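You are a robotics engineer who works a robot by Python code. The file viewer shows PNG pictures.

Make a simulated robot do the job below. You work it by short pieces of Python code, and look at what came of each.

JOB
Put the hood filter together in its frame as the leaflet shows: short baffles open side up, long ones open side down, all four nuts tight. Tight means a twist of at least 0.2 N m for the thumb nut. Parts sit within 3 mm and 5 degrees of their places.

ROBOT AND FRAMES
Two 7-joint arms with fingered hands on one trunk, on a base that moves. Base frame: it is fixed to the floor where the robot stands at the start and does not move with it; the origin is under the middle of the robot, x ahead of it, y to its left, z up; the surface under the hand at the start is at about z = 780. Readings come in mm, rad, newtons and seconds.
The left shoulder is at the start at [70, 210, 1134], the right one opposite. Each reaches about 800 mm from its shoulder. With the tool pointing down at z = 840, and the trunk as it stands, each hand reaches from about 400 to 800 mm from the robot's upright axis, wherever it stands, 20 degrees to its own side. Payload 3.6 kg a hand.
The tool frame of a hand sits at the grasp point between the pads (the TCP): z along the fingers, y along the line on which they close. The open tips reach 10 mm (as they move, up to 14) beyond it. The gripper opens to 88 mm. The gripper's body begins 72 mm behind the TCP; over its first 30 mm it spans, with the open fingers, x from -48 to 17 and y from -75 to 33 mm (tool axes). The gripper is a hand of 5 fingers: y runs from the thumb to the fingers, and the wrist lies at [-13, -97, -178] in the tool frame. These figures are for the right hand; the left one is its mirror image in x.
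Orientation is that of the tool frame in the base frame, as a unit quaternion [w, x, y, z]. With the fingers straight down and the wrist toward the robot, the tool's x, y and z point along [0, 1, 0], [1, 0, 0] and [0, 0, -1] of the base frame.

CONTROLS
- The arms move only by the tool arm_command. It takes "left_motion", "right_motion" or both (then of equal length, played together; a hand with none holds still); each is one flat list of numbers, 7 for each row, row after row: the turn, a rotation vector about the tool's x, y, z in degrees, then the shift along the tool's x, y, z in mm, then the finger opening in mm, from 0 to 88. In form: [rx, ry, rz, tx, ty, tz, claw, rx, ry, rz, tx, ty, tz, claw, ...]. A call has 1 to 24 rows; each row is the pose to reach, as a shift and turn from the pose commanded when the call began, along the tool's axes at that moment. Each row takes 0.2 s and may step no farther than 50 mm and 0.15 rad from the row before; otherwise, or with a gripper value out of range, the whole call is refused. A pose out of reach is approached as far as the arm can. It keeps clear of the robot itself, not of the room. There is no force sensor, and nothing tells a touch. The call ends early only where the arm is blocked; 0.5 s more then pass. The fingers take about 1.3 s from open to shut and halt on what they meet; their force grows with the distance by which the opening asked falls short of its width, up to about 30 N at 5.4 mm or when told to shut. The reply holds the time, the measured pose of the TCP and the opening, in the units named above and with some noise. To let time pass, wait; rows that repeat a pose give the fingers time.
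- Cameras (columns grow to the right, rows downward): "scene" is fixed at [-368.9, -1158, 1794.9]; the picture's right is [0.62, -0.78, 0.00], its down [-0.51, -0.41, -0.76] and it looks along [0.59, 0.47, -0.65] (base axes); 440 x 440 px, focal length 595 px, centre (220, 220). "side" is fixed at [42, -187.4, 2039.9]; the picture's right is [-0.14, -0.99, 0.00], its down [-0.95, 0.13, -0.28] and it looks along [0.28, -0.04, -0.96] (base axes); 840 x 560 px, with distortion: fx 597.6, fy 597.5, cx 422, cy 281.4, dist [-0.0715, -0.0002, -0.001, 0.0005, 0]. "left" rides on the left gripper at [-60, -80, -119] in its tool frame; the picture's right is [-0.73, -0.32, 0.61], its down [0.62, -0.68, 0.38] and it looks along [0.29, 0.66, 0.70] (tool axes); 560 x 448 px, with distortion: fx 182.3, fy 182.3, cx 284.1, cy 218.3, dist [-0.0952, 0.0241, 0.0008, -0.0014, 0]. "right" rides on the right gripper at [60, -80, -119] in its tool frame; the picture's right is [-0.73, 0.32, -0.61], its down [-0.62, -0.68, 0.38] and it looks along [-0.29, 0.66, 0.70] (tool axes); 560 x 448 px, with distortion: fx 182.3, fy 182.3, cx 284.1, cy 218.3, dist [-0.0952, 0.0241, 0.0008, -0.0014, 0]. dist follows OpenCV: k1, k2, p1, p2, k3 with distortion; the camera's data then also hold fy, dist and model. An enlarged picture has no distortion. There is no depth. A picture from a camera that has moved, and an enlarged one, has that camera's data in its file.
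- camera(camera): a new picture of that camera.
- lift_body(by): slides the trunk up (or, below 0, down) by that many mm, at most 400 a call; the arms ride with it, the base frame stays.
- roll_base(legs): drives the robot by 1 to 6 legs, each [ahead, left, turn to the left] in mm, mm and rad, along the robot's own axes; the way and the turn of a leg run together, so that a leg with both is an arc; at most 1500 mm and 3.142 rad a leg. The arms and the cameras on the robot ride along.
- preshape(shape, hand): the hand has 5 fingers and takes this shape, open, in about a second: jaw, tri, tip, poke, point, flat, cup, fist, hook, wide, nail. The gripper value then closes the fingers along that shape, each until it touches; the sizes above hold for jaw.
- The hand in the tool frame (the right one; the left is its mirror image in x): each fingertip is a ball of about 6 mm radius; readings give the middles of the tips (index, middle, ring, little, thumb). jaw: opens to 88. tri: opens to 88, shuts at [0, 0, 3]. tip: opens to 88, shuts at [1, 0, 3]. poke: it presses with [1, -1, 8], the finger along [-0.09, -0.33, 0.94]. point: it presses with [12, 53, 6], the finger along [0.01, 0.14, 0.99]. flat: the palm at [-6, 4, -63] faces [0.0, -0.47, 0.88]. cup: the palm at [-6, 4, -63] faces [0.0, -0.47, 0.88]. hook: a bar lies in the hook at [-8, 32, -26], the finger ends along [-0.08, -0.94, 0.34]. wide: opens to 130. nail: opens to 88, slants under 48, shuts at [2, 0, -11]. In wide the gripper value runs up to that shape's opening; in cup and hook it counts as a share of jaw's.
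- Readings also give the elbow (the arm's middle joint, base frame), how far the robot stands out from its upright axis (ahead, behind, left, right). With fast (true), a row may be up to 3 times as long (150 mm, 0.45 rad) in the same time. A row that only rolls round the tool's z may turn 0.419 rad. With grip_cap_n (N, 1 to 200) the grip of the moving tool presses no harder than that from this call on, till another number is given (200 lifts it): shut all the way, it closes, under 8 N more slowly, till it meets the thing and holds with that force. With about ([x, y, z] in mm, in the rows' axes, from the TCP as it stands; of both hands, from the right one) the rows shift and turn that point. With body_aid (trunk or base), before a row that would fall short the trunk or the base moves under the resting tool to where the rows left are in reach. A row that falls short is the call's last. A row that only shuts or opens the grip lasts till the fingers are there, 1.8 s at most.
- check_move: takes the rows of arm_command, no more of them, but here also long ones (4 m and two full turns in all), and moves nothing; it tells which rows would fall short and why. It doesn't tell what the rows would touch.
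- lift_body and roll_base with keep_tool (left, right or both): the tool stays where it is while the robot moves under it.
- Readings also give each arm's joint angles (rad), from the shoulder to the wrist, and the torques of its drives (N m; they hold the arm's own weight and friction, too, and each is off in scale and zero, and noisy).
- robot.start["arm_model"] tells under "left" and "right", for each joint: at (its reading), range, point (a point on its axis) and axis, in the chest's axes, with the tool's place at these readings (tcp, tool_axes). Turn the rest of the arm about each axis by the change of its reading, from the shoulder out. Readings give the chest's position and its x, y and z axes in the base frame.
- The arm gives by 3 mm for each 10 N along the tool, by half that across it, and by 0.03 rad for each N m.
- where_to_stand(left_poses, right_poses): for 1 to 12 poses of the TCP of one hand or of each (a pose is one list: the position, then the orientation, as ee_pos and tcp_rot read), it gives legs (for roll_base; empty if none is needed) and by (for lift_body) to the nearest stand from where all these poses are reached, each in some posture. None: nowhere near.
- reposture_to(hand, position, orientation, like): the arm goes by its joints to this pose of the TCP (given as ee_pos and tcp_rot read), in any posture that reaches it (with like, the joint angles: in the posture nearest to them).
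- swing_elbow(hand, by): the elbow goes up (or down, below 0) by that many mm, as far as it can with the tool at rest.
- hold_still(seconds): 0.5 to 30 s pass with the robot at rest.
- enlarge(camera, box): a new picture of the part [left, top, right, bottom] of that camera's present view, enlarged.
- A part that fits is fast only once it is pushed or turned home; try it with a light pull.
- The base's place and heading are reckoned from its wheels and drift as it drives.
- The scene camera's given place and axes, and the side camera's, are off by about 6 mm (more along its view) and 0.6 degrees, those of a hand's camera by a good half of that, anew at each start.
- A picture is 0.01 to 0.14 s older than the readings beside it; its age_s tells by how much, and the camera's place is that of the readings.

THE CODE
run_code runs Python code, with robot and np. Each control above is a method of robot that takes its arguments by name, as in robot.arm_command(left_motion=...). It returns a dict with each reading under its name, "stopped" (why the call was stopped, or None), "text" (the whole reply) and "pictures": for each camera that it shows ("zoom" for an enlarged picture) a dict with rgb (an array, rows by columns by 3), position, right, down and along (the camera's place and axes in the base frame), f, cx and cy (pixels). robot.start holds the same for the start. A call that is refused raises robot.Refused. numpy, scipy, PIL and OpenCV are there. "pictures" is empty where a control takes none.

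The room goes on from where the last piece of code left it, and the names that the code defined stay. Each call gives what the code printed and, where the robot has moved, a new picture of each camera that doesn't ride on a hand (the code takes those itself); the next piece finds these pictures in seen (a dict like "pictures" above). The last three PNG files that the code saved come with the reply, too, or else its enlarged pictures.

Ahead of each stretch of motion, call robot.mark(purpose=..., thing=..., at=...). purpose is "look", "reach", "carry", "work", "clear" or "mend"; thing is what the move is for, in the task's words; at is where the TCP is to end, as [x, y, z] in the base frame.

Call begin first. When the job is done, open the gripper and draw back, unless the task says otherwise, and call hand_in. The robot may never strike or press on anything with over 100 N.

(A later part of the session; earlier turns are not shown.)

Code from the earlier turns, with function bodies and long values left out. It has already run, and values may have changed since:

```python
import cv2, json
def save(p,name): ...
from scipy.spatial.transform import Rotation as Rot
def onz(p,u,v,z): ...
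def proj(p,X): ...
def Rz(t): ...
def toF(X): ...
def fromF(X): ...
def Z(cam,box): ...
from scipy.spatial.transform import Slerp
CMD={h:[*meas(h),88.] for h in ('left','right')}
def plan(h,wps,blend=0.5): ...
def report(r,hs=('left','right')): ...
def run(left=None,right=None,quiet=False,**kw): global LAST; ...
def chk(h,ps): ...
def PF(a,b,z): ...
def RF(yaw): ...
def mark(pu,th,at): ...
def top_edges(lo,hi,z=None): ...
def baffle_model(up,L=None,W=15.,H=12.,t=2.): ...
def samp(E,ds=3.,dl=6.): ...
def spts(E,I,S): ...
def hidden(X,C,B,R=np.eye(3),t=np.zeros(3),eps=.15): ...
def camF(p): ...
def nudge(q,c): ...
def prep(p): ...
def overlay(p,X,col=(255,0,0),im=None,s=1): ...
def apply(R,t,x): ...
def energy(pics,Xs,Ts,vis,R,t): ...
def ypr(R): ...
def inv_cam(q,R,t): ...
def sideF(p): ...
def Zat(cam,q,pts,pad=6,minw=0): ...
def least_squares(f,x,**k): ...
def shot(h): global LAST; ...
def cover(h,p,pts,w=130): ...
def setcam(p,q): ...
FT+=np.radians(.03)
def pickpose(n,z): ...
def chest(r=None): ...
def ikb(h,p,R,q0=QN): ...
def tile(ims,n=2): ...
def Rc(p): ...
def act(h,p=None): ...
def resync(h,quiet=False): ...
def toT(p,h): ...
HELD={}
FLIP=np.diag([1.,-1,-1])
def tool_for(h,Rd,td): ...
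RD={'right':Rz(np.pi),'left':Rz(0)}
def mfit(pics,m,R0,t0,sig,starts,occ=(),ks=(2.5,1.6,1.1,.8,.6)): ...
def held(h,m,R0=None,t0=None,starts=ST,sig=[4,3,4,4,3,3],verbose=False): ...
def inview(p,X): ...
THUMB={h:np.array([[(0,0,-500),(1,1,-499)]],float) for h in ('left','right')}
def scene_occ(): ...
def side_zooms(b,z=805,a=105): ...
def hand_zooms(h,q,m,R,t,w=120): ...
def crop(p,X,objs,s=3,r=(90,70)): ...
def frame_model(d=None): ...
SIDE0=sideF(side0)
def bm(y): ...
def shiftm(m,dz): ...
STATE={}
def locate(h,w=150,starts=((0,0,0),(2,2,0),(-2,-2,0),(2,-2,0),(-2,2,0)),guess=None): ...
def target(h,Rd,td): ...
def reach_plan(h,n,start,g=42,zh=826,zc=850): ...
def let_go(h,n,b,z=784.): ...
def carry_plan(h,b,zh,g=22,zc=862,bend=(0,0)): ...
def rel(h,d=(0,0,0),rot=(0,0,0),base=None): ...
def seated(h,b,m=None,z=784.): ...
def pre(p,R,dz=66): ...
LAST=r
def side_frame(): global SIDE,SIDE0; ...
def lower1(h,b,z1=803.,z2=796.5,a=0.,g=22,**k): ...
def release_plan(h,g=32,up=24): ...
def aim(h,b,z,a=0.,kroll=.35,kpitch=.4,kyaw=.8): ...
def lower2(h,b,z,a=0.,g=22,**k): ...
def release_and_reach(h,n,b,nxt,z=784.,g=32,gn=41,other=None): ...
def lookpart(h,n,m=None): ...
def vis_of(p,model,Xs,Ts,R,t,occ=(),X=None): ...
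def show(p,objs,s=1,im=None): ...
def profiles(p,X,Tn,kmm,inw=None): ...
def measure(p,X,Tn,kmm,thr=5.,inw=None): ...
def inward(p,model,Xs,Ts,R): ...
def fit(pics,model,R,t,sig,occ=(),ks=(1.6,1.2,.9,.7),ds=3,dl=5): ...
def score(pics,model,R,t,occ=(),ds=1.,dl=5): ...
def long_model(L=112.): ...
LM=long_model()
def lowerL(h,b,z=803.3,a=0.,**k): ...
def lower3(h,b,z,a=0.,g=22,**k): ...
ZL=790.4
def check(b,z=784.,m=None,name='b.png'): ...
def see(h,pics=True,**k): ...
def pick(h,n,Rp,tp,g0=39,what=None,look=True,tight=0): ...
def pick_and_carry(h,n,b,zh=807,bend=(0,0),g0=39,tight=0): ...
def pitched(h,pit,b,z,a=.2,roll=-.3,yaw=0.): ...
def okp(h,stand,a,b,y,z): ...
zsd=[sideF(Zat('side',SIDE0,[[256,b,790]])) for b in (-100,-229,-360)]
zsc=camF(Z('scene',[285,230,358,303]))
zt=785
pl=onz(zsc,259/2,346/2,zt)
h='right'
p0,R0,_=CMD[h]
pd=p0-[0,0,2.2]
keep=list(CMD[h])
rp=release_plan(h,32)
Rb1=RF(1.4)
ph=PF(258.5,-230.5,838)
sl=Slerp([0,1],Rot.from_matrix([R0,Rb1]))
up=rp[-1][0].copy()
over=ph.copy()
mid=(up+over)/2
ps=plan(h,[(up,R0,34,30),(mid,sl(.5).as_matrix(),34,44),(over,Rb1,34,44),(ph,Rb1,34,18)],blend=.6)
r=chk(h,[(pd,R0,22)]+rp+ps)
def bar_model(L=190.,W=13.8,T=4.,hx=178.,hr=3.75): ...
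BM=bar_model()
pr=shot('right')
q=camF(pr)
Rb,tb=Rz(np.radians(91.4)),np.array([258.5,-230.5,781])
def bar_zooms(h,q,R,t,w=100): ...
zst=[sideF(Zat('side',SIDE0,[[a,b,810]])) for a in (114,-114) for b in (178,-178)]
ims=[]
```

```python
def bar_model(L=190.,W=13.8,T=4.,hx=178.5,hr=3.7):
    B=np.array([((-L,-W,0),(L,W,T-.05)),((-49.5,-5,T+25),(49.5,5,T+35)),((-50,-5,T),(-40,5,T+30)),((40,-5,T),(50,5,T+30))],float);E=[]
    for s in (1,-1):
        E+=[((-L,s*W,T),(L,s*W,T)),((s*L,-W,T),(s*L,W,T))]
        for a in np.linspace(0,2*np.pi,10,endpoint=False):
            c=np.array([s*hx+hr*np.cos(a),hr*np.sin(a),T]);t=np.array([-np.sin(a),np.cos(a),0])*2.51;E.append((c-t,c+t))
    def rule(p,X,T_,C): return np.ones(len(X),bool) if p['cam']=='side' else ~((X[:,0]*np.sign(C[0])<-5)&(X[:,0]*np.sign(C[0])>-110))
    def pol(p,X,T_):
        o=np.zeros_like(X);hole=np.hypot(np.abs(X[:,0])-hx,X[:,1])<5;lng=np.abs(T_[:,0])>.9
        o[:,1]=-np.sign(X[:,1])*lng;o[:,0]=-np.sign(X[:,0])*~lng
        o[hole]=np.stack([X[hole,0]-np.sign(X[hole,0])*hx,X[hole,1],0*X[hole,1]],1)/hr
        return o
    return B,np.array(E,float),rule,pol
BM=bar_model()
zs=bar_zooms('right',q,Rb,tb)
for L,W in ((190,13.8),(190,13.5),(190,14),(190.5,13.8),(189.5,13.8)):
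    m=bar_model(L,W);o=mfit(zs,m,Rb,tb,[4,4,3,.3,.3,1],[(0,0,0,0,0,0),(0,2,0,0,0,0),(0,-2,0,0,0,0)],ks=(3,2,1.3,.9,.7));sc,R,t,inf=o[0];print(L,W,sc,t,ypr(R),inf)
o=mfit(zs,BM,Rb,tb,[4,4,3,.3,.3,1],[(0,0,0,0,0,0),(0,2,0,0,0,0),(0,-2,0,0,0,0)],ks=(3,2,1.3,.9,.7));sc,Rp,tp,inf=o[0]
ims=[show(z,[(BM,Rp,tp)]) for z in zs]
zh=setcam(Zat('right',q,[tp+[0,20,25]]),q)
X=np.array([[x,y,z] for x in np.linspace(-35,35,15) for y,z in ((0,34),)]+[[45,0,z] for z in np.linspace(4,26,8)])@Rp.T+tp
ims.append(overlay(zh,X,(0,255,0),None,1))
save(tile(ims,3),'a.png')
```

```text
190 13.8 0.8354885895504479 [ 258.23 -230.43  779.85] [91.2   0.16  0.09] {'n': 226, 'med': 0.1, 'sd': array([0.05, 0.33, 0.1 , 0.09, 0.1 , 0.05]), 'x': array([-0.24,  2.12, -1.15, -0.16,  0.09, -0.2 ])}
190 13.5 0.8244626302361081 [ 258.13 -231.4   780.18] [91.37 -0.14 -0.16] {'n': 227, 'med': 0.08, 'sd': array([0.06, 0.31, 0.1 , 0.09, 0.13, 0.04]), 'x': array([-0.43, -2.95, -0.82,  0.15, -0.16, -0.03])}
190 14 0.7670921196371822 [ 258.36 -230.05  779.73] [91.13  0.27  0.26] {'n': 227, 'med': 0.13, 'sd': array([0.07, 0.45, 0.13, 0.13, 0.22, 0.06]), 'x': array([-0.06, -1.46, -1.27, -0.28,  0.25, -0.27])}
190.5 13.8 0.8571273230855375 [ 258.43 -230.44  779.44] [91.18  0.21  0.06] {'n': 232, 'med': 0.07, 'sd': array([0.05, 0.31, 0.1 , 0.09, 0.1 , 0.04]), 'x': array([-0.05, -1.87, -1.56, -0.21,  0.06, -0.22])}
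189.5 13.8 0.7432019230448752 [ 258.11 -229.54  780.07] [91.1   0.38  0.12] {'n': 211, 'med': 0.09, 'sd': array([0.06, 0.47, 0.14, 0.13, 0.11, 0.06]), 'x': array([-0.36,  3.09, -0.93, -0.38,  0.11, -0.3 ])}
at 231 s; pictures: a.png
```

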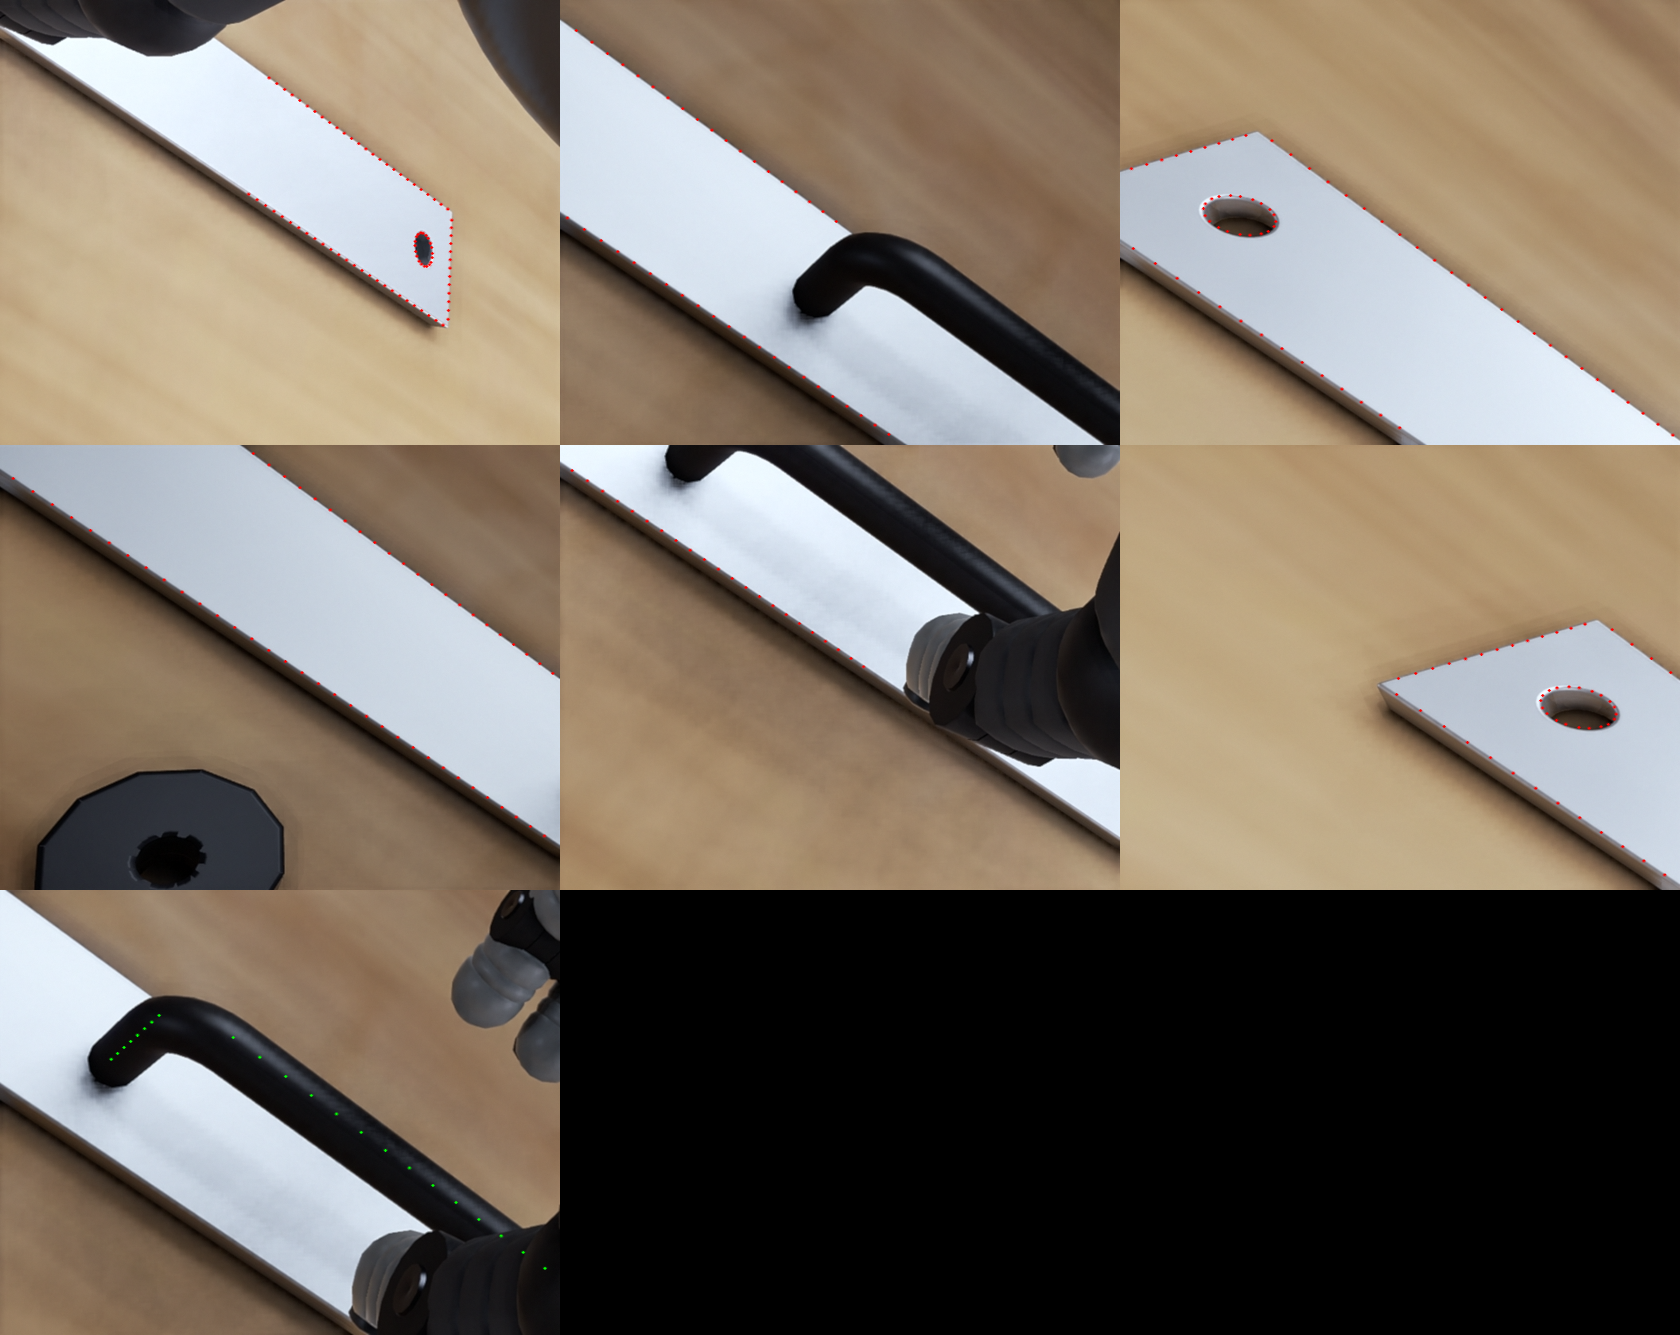

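```python
BM=bar_model(190.5,13.7,4.,178.5,3.85)
o=mfit(zs,BM,Rp,tp,[4,4,3,.1,.1,1],[(0,0,0,0,0,0),(0,1,0,0,0,0),(0,-1,0,0,0,0)],ks=(2,1.3,.9,.7));sc,Rp,tp,inf=o[0];print(sc,tp,ypr(Rp),inf)
RB=Rz(np.pi/2);BNOM={'right':np.array([0,-.8,36.3]),'left':np.array([0,.6,36.3])}
def held_bar(h):
    R0,t0=HELD[h][:2];q=toT(shot(h),h);zs=bar_zooms(h,q,R0,t0)
    o=mfit(zs,BM,R0,t0,[3,3,3,4,2,2],[(0,0,0,0,0,0),(0,1.5,0,0,0,0),(0,-1.5,0,0,0,0),(0,0,1.5,0,0,0),(0,0,-1.5,0,0,0),(0,0,0,0,0,.8),(0,0,0,0,0,-.8),(0,0,0,0,.8,0),(0,0,0,0,-.8,0)],ks=(3,2,1.3,.9,.7))
    for sc,R,t,inf in o[:3]: print('in hand %.3f'%sc,t,'rot',np.degrees(Rot.from_matrix(R@FLIP.T).as_rotvec()),inf['n'],inf['med'])
    sc,R,t,inf=o[0];HELD[h]=(R,t,BM);return [show(z,[(BM,R,t)]) for z in zs]
def pick_bar(h,Rp,tp,g0=30):
    Rt=RF(ypr(Rp)[0]-90);p=fromF(tp)-Rt@BNOM[h]
    mark('reach','handle bar',p)
    run(**{h:plan(h,[(p,Rt,g0-6,8)])+[(p,Rt,2)]});HELD[h]=(FLIP,BNOM[h].copy(),BM);print(LAST[h+'_fingertips'],LAST[h+'_joint torques'])
    save(tile(held_bar(h),3),'c.png')
pick_bar('right',Rp,tp)
```

```text
0.8590614917742108 [ 258.4  -230.54  779.49] [91.21  0.17  0.08] {'n': 233, 'med': 0.04, 'sd': array([0.04, 0.12, 0.05, 0.03, 0.03, 0.02]), 'x': array([ 0.17, -1.11, -0.36, -0.01, -0.01,  0.01])}
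right t 233.5 F [ 258.54 -229.95  817.2 ] err [-0.5   0.72  1.41] [ 0.07 -0.09  0.25] w 1.6 q [ 1.17  0.37 -1.43  0.64  1.11 -0.64  0.39]
[[6.8, 1.4, 0.9], [-8.4, -5.5, -3.3], [-20.5, -5.8, -51.2], [-30.0, -7.1, -55.8], [1.0, 10.7, -5.3]] [13.38, 1.46, 1.4, -0.12, 0.01, 0.04, -0.02]
in hand 0.286 [-2.04 -1.2  36.93] rot [ 1.39 -0.02  1.68] 61 0.11
in hand 0.255 [-1.07 -4.08 37.17] rot [ 1.05 -0.26  0.68] 53 0.06
in hand 0.188 [-0.09 -1.49 34.86] rot [1.5  0.27 1.26] 36 0.04
at 234 s; pictures: scene, side, c.png
```

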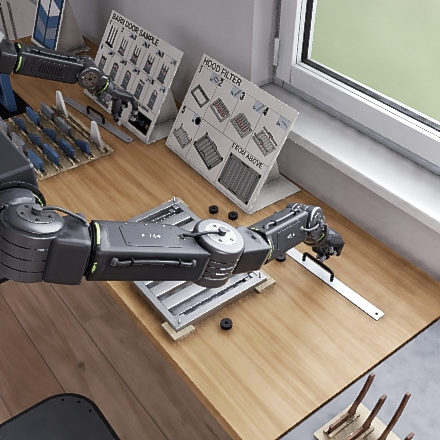

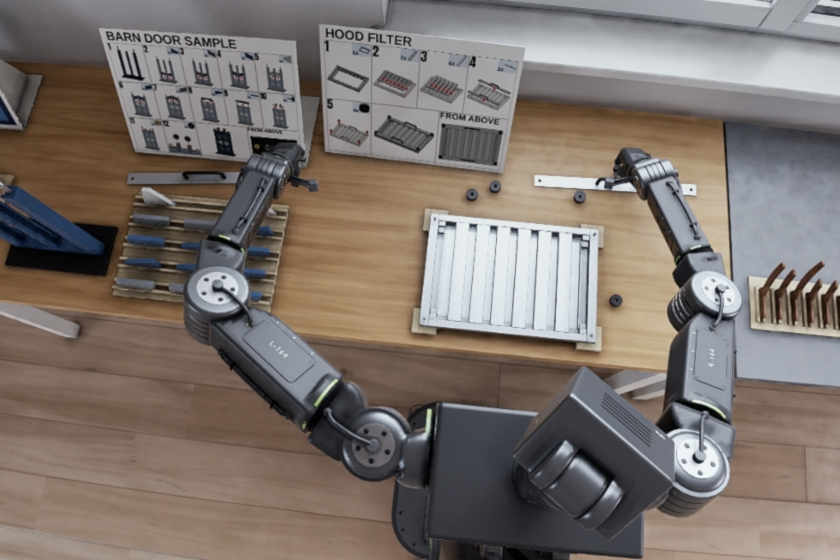

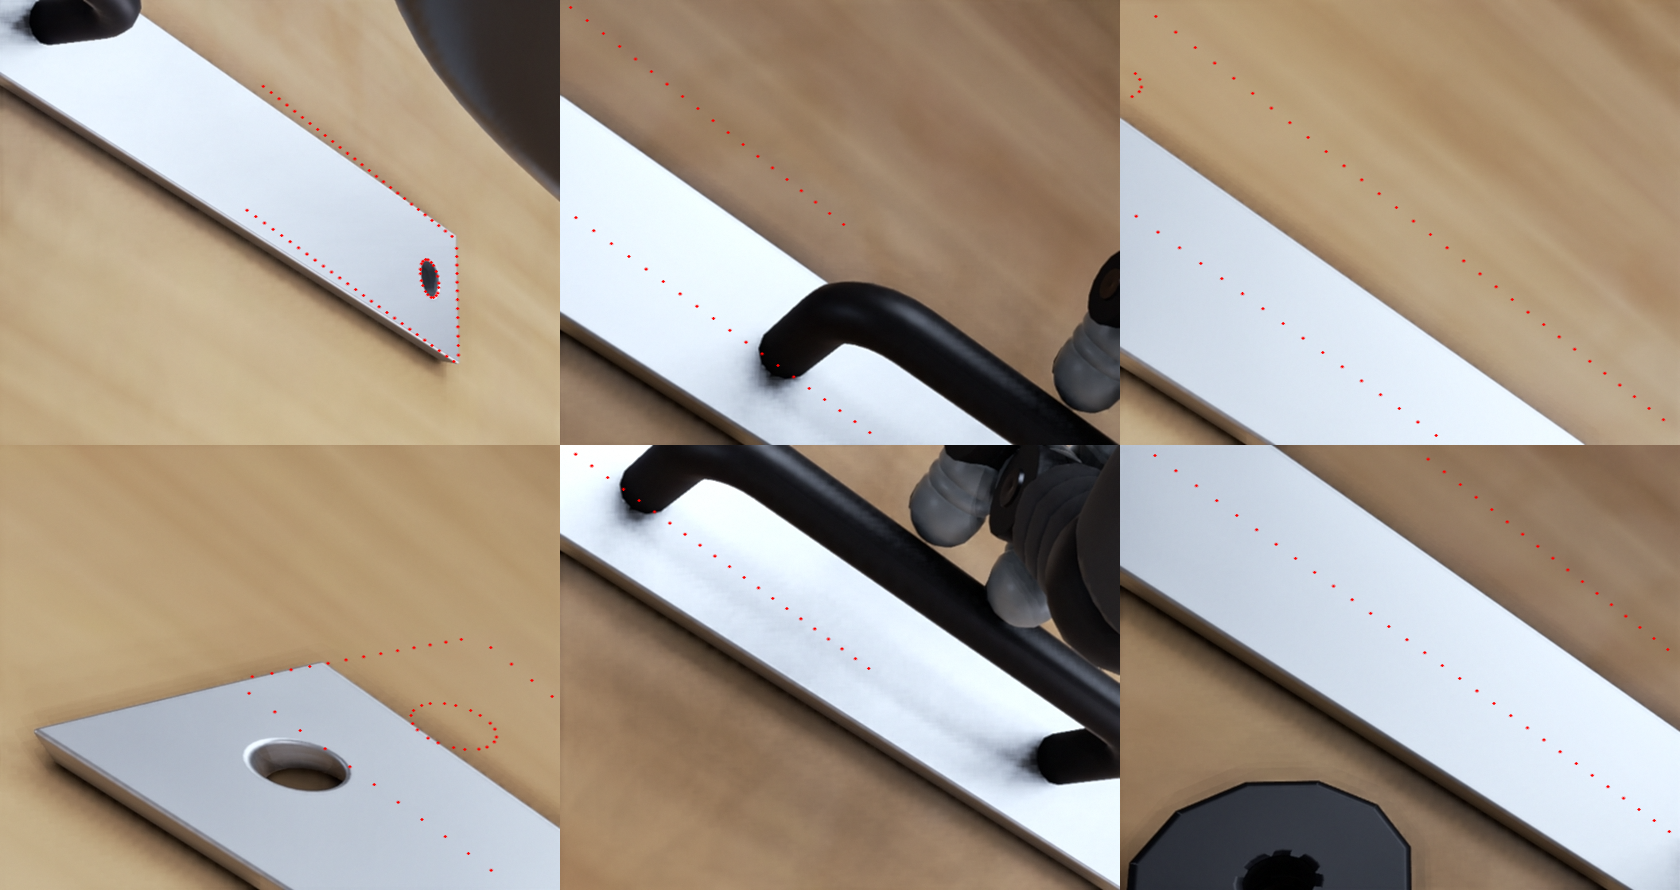

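```python
del HELD['right'];resync('right')
q=camF(shot('right'));t0=np.array([248.5,-230.5,780.]);R0=Rz(np.radians(90.5));zs=bar_zooms('right',q,R0,t0)
o=mfit(zs,BM,R0,t0,[4,4,3,.2,.2,2],[(a,0,0,0,0,y) for a in (-3,0,3) for y in (-1,0,1)],ks=(3,2,1.3,.9,.7));sc,Rp,tp,inf=o[0];print(sc,tp,ypr(Rp),inf)
zh=setcam(Zat('right',q,[tp+[0,0,28],tp+[0,50,10],tp+[0,-40,28]]),q)
X=np.array([[x,0,34] for x in np.linspace(-35,35,15)]+[[45,0,z] for z in np.linspace(4,26,8)])@Rp.T+tp
im=overlay(zh,X,(0,255,0),None,2)
P,R=act('right');tips=toF(P+np.array(LAST['right_fingertips'])@R.T);print(tips)
im=overlay(zh,tips[[0,1,4]],(255,0,0),im,2);save(im,'a.png')
save(Z('scene',[285,215,358,288]),'b.png')
```

```text
right actual F [ 259.58 -230.29  817.78] off [0.38 0.24 1.99] [ 0.12 -0.14  0.22]
0.8424308610999066 [ 249.98 -231.72  780.72] [92.4   0.08 -0.01] {'n': 145, 'med': 0.06, 'sd': array([0.06, 0.26, 0.09, 0.07, 0.07, 0.04]), 'x': array([-1.52, -1.19,  0.72, -0.08, -0.01,  2.9 ])}
[[ 260.82 -223.45  816.9 ]
 [ 254.29 -238.83  821.05]
 [ 254.17 -251.03  868.92]
 [ 253.09 -260.57  873.5 ]
 [ 270.24 -229.03  823.11]]
at 234 s; pictures: a.png, b.png
```

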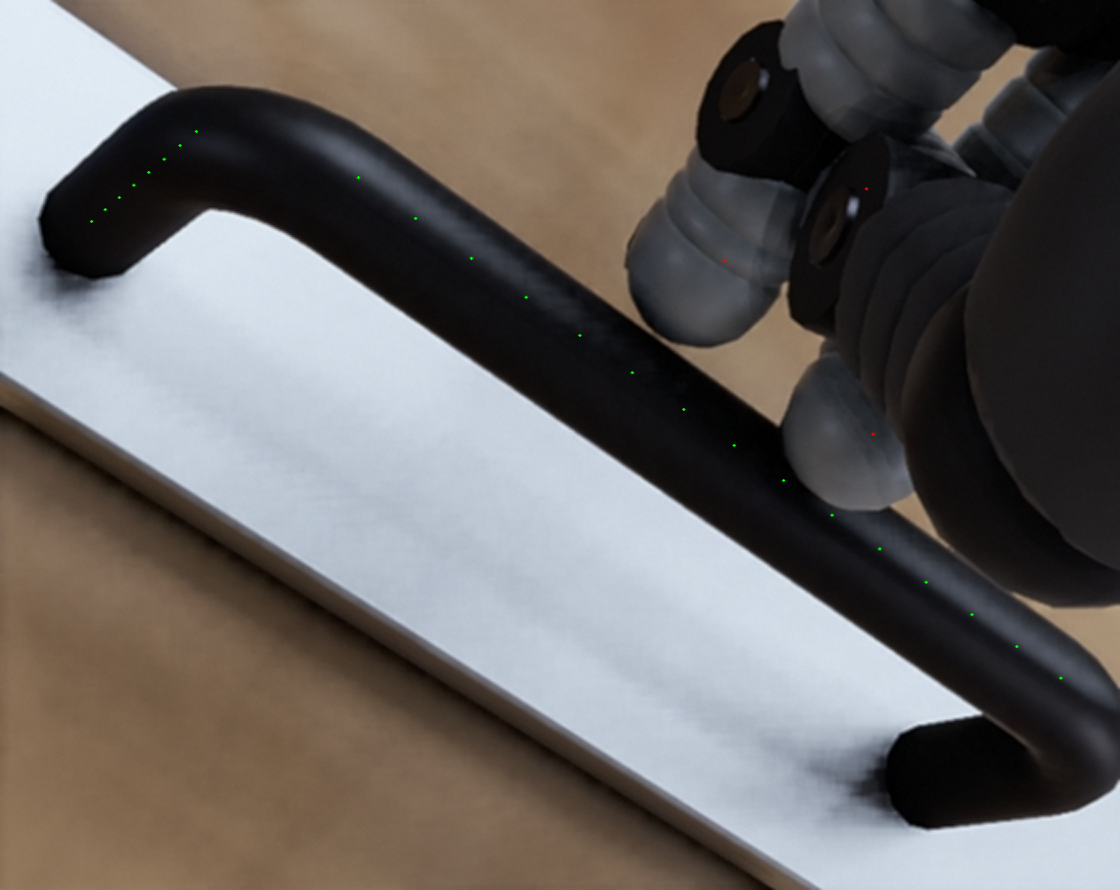

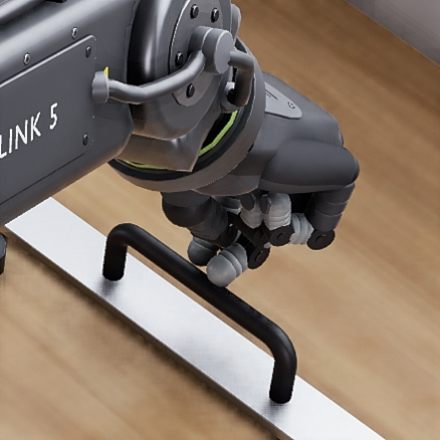

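```python
h='right';BNOM={'right':np.array([0,-.8,31.8]),'left':np.array([0,.6,31.8])}
tp[2]=780.2
Rt=RF(ypr(Rp)[0]-90);p=fromF(tp)-Rt@BNOM[h];print(toF(p))
p0,R0,_=CMD[h];mark('mend','handle bar',p)
up=p.copy();up[2]=832
ps=[(p0+[0,0,8],R0,2),(p0+[0,0,14],R0,6),((p0+[0,0,15]+up)/2,Rt,18),(up,Rt,28),(up-[0,0,3],Rt,28),(up-[0,0,10],Rt,26),(p+[0,0,3],Rt,24),(p,Rt,22)]
run(right=ps);resync(h);print(LAST['right_fingertips'])
q=camF(shot('right'));zs=bar_zooms('right',q,Rp,tp)
o=mfit(zs,BM,Rp,tp,[4,4,3,.2,.2,2],[(a,0,0,0,0,y) for a in (-2,0,2) for y in (0,)],ks=(3,2,1.3,.9,.7));sc,Rp,tp,inf=o[0];print(sc,tp,ypr(Rp),inf)
zh=setcam(Zat('right',q,[tp+[0,0,28],tp+[0,50,10],tp+[0,-40,28]]),q)
X=np.array([[x,0,33.4] for x in np.linspace(-35,35,15)])@Rp.T+tp
im=overlay(zh,X,(0,255,0),None,2)
P,R=act('right');tips=toF(P+np.array(LAST['right_fingertips'])@R.T);print(tips)
im=overlay(zh,tips[[0,1,4]],(255,0,0),im,2);save(im,'a.png')
save(Z('scene',[285,215,358,288]),'b.png')
```

```text
[ 250.78 -231.68  812.  ]
right t 236.5 F [ 249.66 -231.51  811.9 ] err [-1.05  0.43 -0.1 ] [ 0.    0.   -0.04] w 23.6 q [ 1.15  0.42 -1.43  0.73  1.06 -0.65  0.44]
right actual F [ 249.93 -231.47  810.31] off [-0.86  0.21 -1.69] [-0.02  0.01 -0.05]
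[[7.6, 17.1, 3.1], [-7.0, 16.7, 3.0], [-20.5, -6.5, -46.4], [-31.7, -6.4, -51.6], [-0.2, -18.0, 2.1]]
0.8436350458940582 [ 250.99 -231.1   779.83] [92.41  0.11 -0.03] {'n': 179, 'med': 0.04, 'sd': array([0.05, 0.24, 0.07, 0.06, 0.07, 0.04]), 'x': array([ 3.  ,  0.63, -0.37, -0.03, -0.02,  0.01])}
[[ 266.7  -223.18  807.2 ]
 [ 266.9  -237.78  807.31]
 [ 244.28 -252.2   856.71]
 [ 244.84 -263.39  861.92]
 [ 231.95 -232.41  808.21]]
at 237 s; pictures: scene, side, a.png, b.png
```

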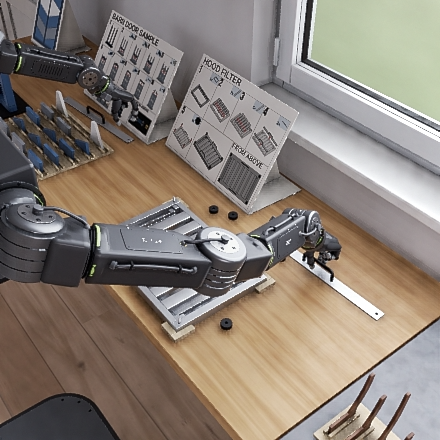

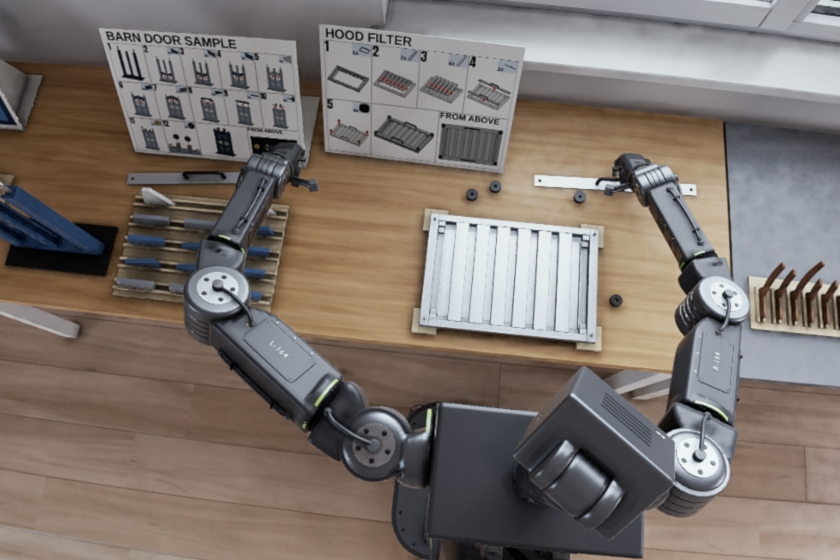

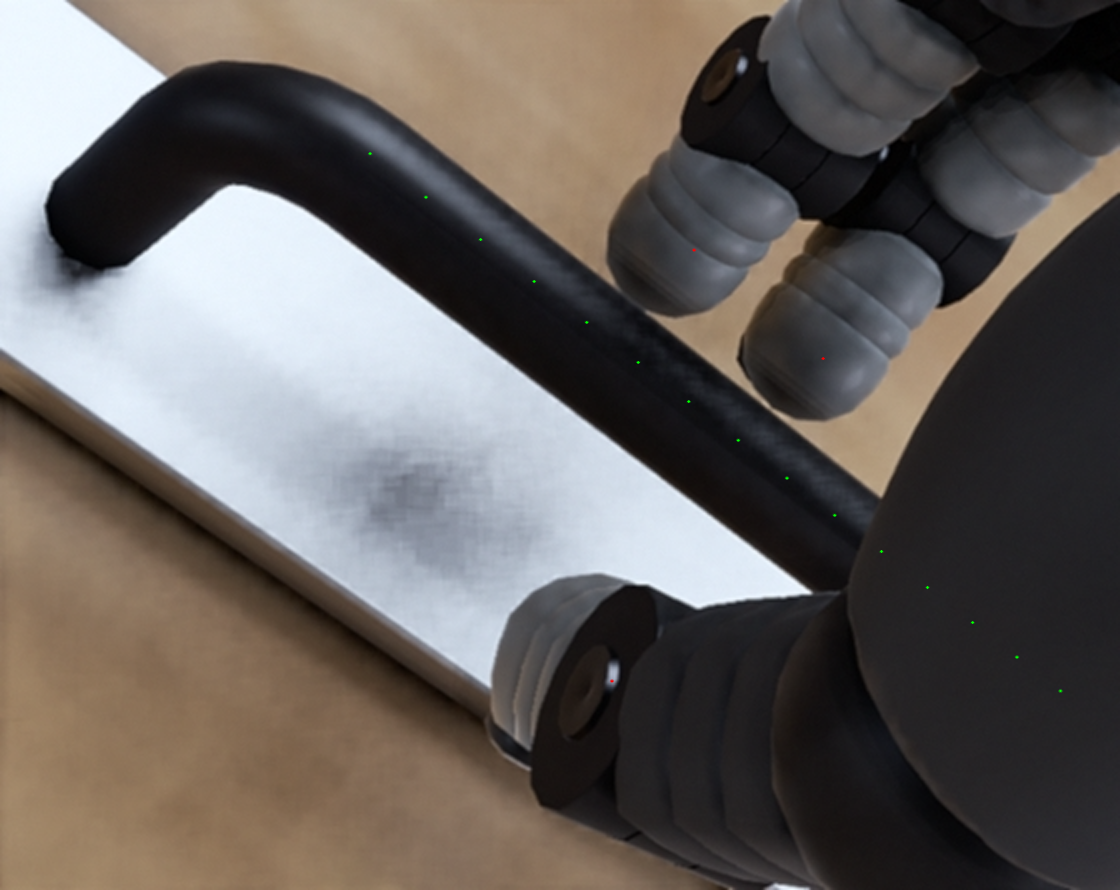

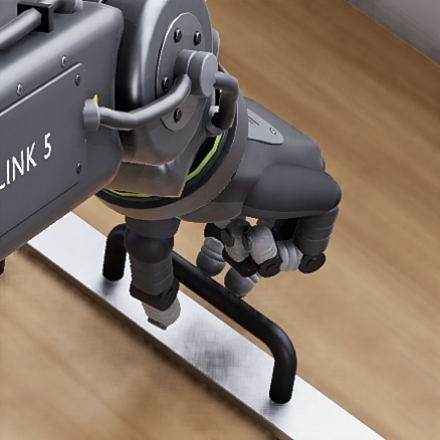

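```python
h='right';p,R=rel(h,(1.5,.3,1.3))
mark('reach','handle bar',p)
run(right=[(p,R,18),(p,R,0)],grip_cap_n=14);print(LAST['right_fingertips'],LAST['right_joint torques'])
HELD[h]=(FLIP,BNOM[h].copy(),BM);ims=held_bar(h)
q=toT(shot(h),h);zh=Zat(h,q,[[0,0,0],[45,0,25],[-20,0,0]]);save(cv2.resize(zh['rgb'],(1120,890)),'a.png');save(tile(ims,3),'c.png')
```

```text
right t 239.0 F [ 251.36 -232.13  811.6 ] err [-0.3  -0.91 -0.01] [0.11 0.06 0.01] w 1.4 q [ 1.15  0.41 -1.42  0.71  1.07 -0.65  0.42]
[[7.8, 2.8, 3.2], [-8.5, 3.3, 1.7], [-21.2, -5.7, -53.0], [-30.8, -4.3, -57.9], [0.3, -1.0, 0.2]] [16.5, 0.46, 2.56, 0.11, 0.0, 0.45, -0.05]
in hand 0.062 [-0.11 -1.33 33.11] rot [-1.   -0.29 -1.1 ] 13 0.08
in hand 0.060 [-0.15 -1.95 31.58] rot [-0.37 -0.46 -1.17] 14 0.05
in hand 0.060 [-0.11 -0.81 31.78] rot [-0.07 -0.32 -0.73] 9 0.22
at 239 s; pictures: scene, side, a.png, c.png
```

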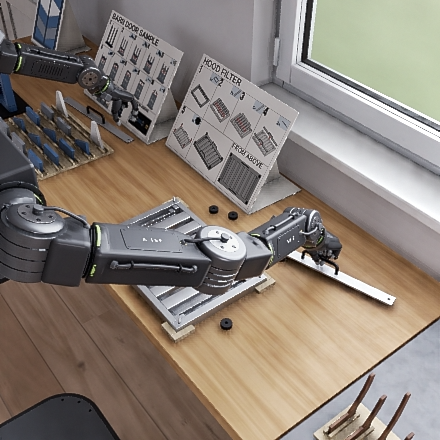

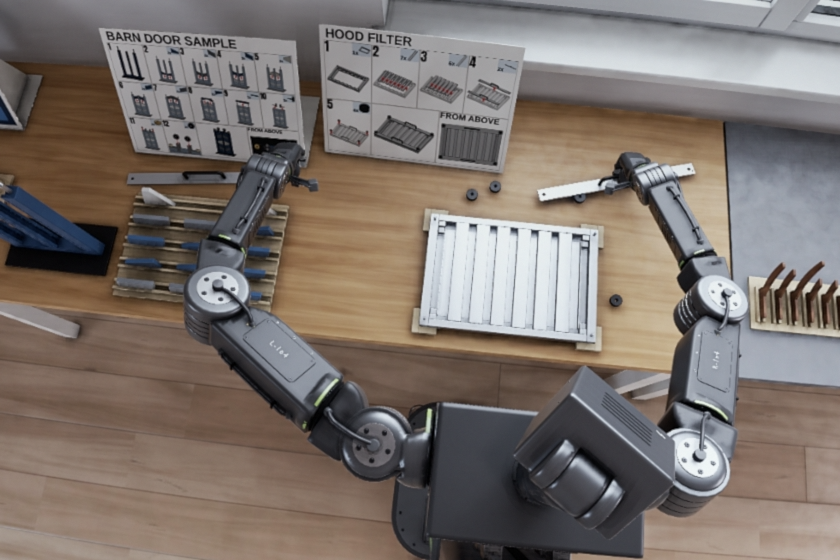

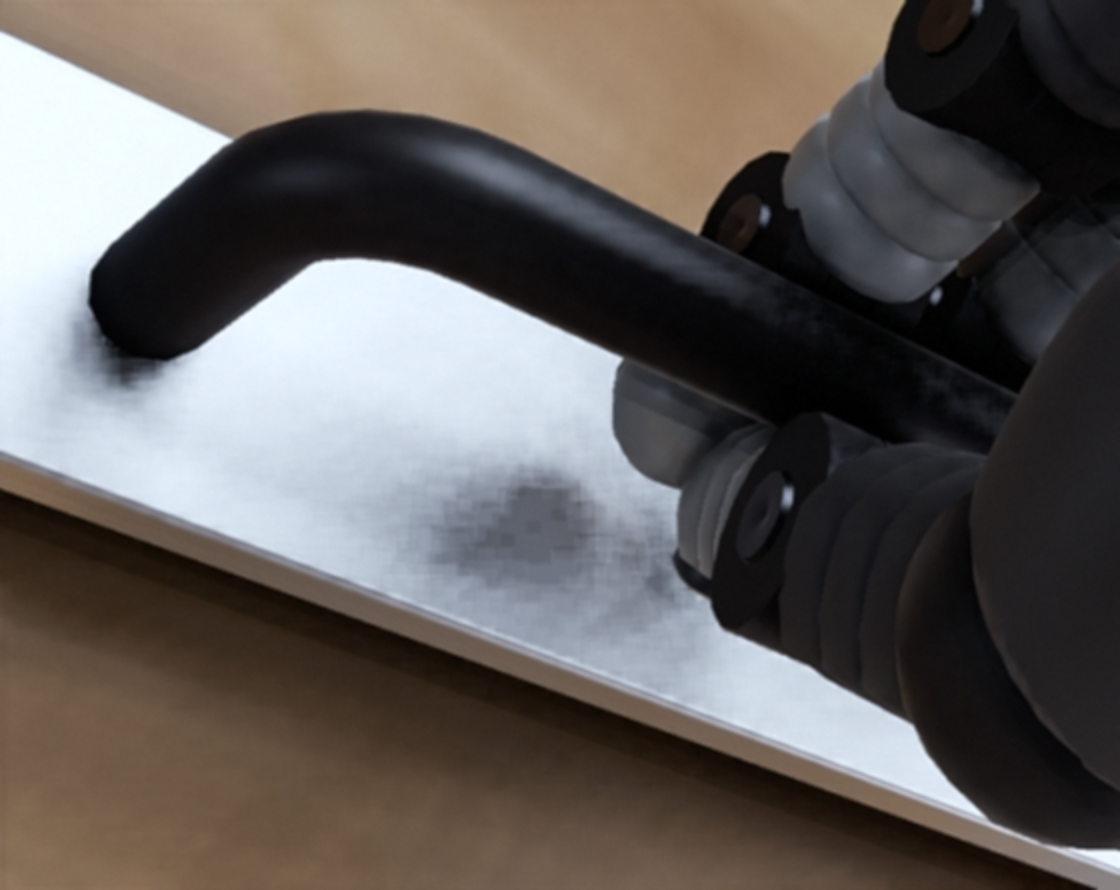

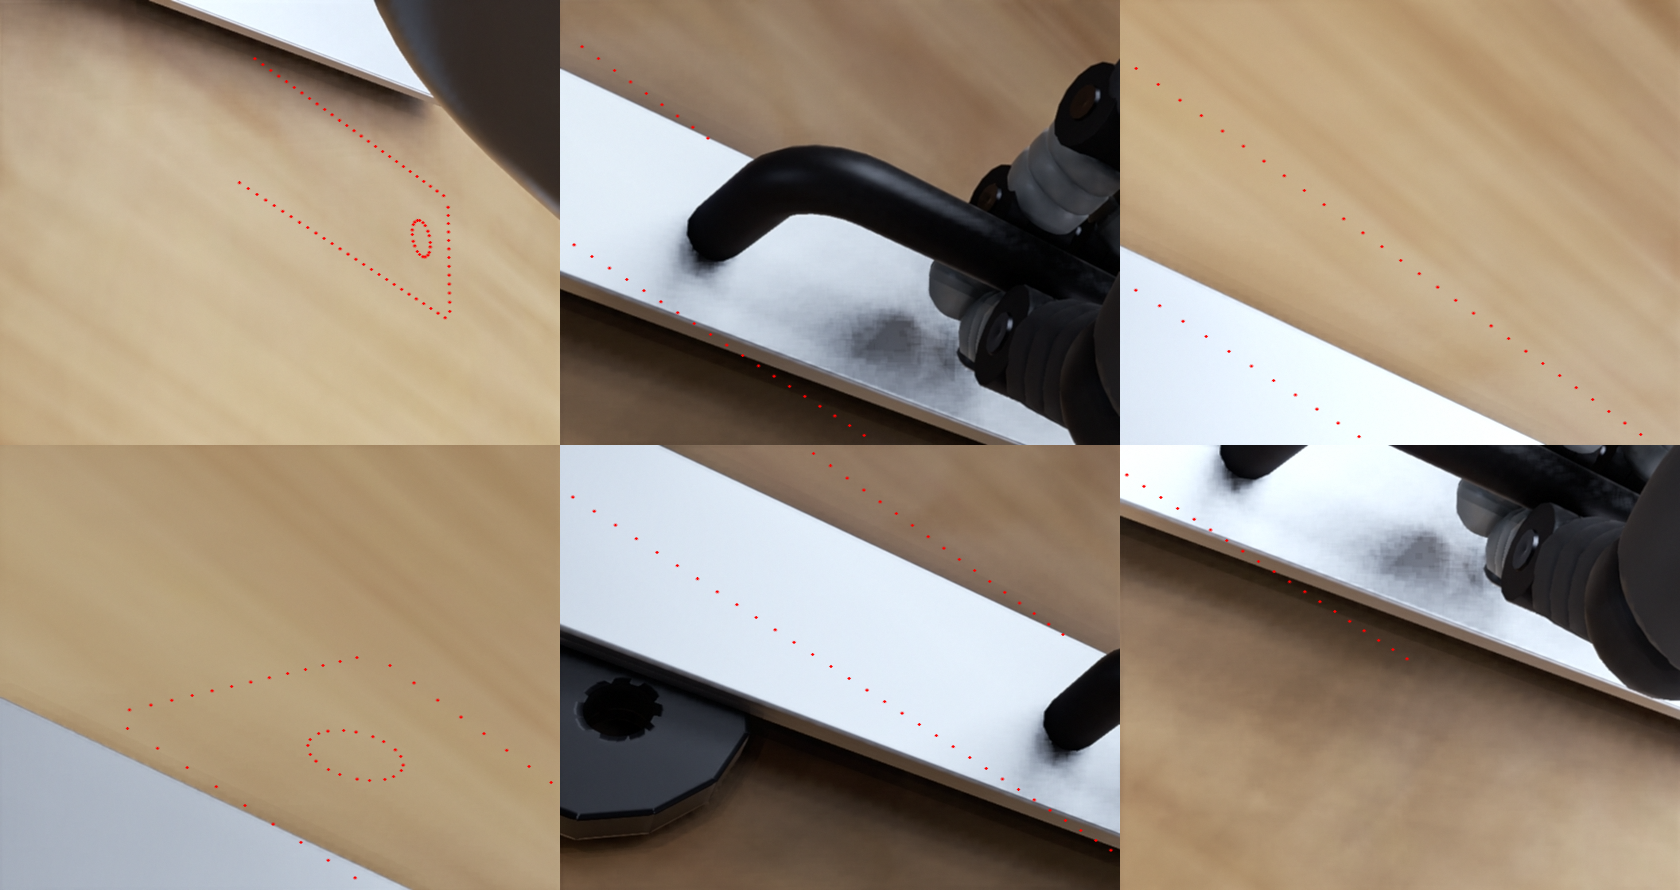

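```python
h='right';resync(h);q=camF(shot(h))
sz=[sideF(Zat('side',SIDE0,[[a,b,795]])) for a,b in ((225,-110),(280,-360))]
t0=np.array([251,-231,792.]);R0=Rz(np.radians(104));zs=bar_zooms(h,q,R0,t0)
save(tile([show(z,[(BM,R0,t0)]) for z in sz]),'a.png')
save(cv2.resize(show(q,[(BM,R0,t0)],s=2),(1120,896)),'b.png')
save(cv2.resize(Z('scene',[255,210,405,330])['rgb'],None,fx=2,fy=2),'c.png')
```

```text
right actual F [ 252.55 -231.13  811.31] off [ 1.12  0.04 -0.3 ] [-0.01  0.08 -0.01]
at 239 s; pictures: a.png, b.png, c.png
```

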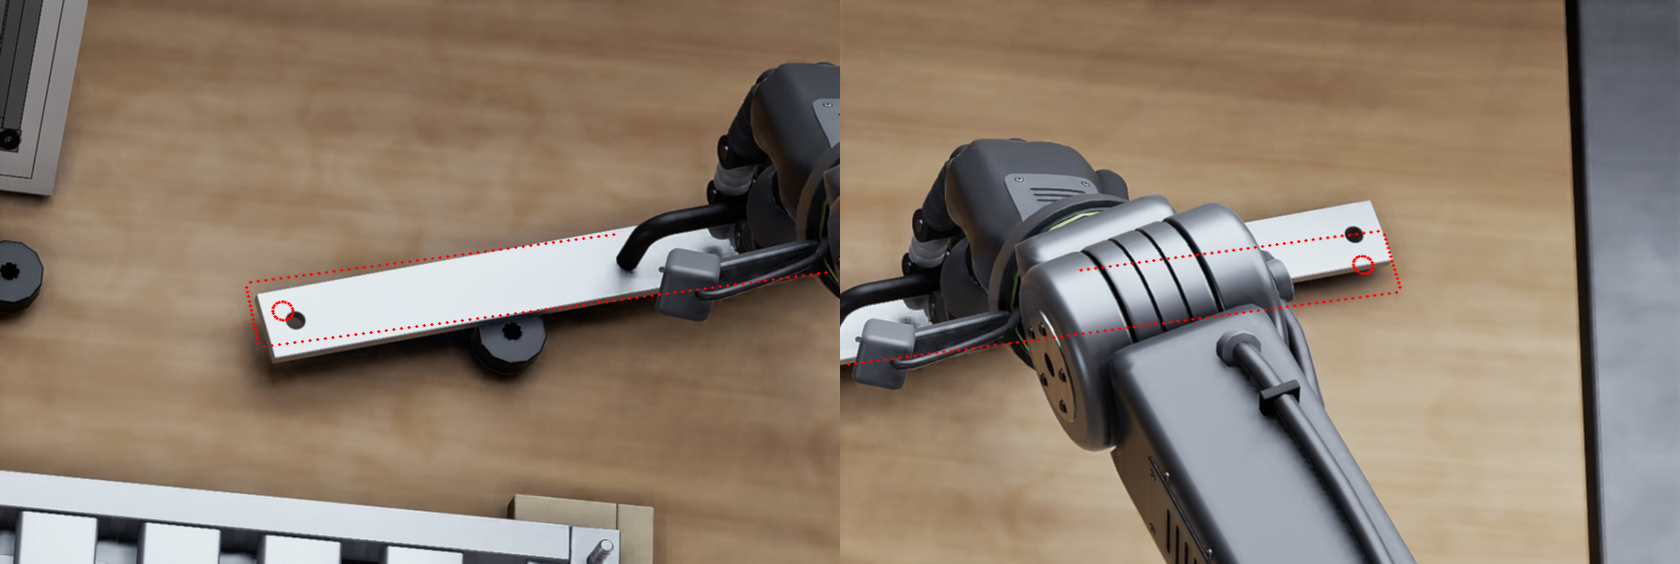

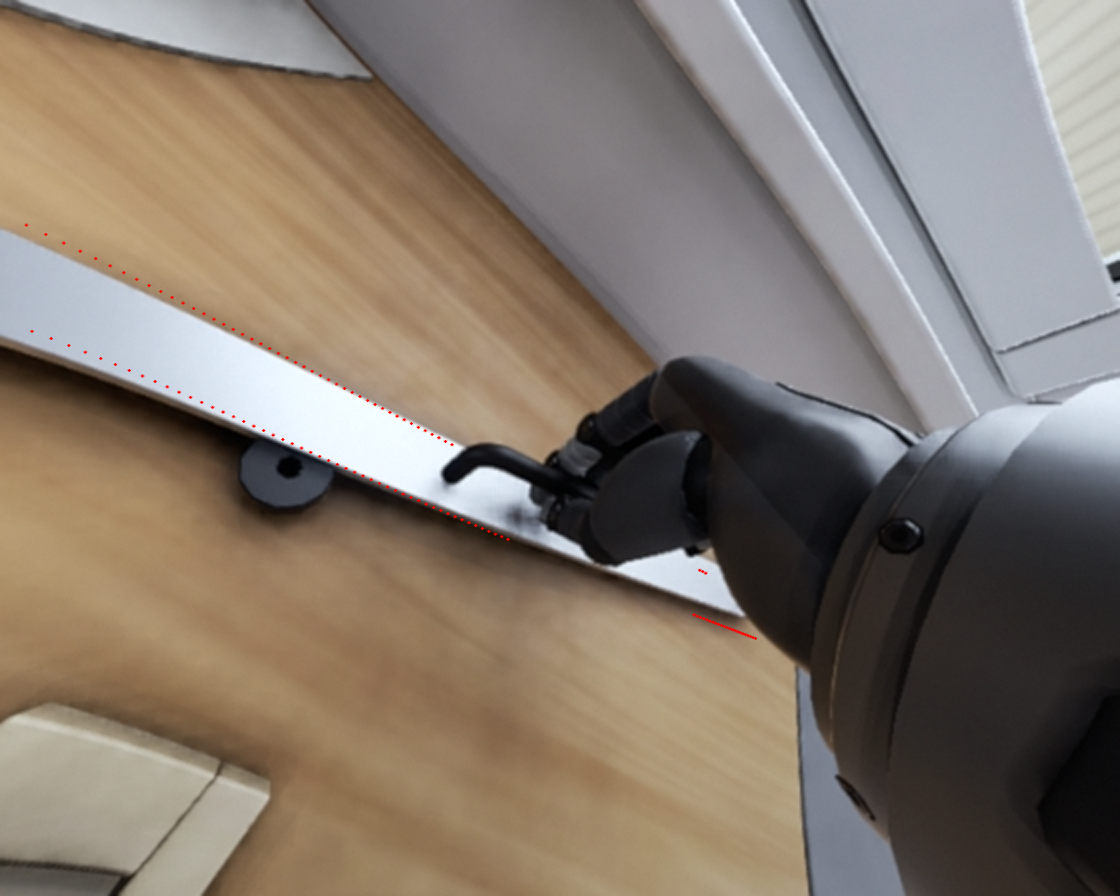

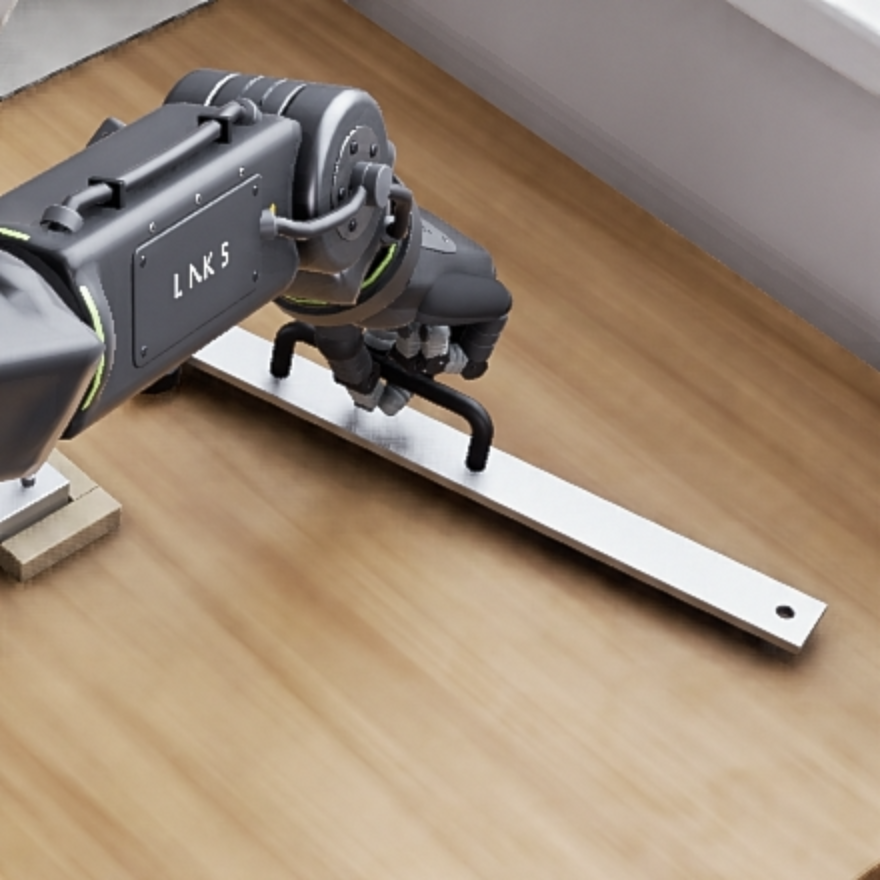

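```python
h='right'
def see_bar(h,R0,t0,reg=False,wide=True,name='a.png',**k):
    if reg: S_=locate(h,**k);q=S_['q'];P,Rt=S_['P'],S_['R']
    else:
        p=shot(h);q=camF(p);P,Rt=act(h,p);P,Rt=toF(P),Rz(FT).T@Rt;S_=STATE[h]=dict(P=P,R=Rt,q=q)
    if R0 is None: R0,t0=Rt@HELD[h][0],P+Rt@HELD[h][1]
    hz=bar_zooms(h,q,R0,t0);sz=[sideF(Zat('side',SIDE0,[t0+R0@[s*120,0,4]])) for s in (1,-1)]
    st=[(0,0,0,0,0,0)]+[(a,b,z,0,0,y) for a,b,z,y in ((2,0,0,0),(-2,0,0,0),(0,2.5,0,0),(0,-2.5,0,0),(0,0,2.5,0),(0,0,-2.5,0),(0,0,0,1),(0,0,0,-1))]
    if wide: st+=[(0,0,0,r,0,y) for r in (-2,0,2) for y in (-3,-2,2,3)]
    o=mfit(hz+sz,BM,R0,t0,[5,5,5,4,4,3],st,ks=(4,2.5,1.6,1.1,.8,.6) if wide else (2.5,1.6,1.1,.8,.6));sc,R,t,inf=o[0]
    S_['Rb'],S_['tb']=R,t;HELD[h]=(Rt.T@R,Rt.T@(t-P),BM);S_['hz'],S_['sz']=hz,sz
    print('bar',t,'rot',np.degrees(Rot.from_matrix(R@RB.T).as_rotvec()),'| hand',HELD[h][1],np.degrees(Rot.from_matrix(HELD[h][0]@FLIP.T).as_rotvec()),'| scores',np.array([k[0] for k in o[:5]]),inf['n'],inf['med'],inf['sd'])
    print('holes (underside) L',t+R@[178.5,0,1],'R',t+R@[-178.5,0,1])
    if name: save(np.vstack([np.hstack([show(z,[(BM,R,t)]) for z in sz]),cv2.resize(tile([show(z,[(BM,R,t)]) for z in (hz+hz)[:4]],4),(1680,334))]),name)
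    return R,t
see_bar(h,Rz(np.radians(107)),np.array([254,-231,792.]),name=None)
mark('carry','handle bar',PF(114.3,0,824))
p0,R0,_=CMD[h];run(right=[(p0+[0,0,z],R0,0) for z in (4,12,24,36,44)]);print(LAST['right_fingertips'],LAST['right_joint torques'])
see_bar(h,None,None)
```

```text
bar [ 256.96 -233.03  789.88] rot [ 1.24 -0.07 17.44] | hand [-2.07  4.36 21.43] [ -0.19   1.25 -15.1 ] | scores [0.73 0.72 0.72 0.72 0.72] 210 0.14 [0.25 0.15 0.5  0.13 0.46 0.03]
holes (underside) L [203.48 -62.8  794.64] R [ 310.44 -403.31  787.12]
right t 241.4 F [ 250.46 -231.42  856.  ] err [-2.1   0.22  0.69] [ 0.1  -0.02  0.02] w 0.0 q [ 1.23  0.5  -1.47  0.89  1.07 -0.74  0.52]
[[7.6, 4.4, 3.3], [-8.5, 3.3, 1.7], [-20.6, -3.7, -55.3], [-30.7, -4.2, -58.9], [0.4, -1.6, 1.5]] [15.73, 0.38, 3.29, -0.28, -0.04, 0.5, -0.04]
bar [ 259.52 -233.41  831.82] rot [ 1.56 -1.2  19.36] | hand [-2.68  7.44 24.71] [ -1.27   1.53 -16.95] | scores [0.65 0.65 0.65 0.65 0.65] 209 0.06 [0.19 0.13 0.43 0.09 0.35 0.03]
holes (underside) L [200.29 -65.1  836.97] R [ 318.71 -401.79  828.67]
at 241 s; pictures: scene, side, a.png
```

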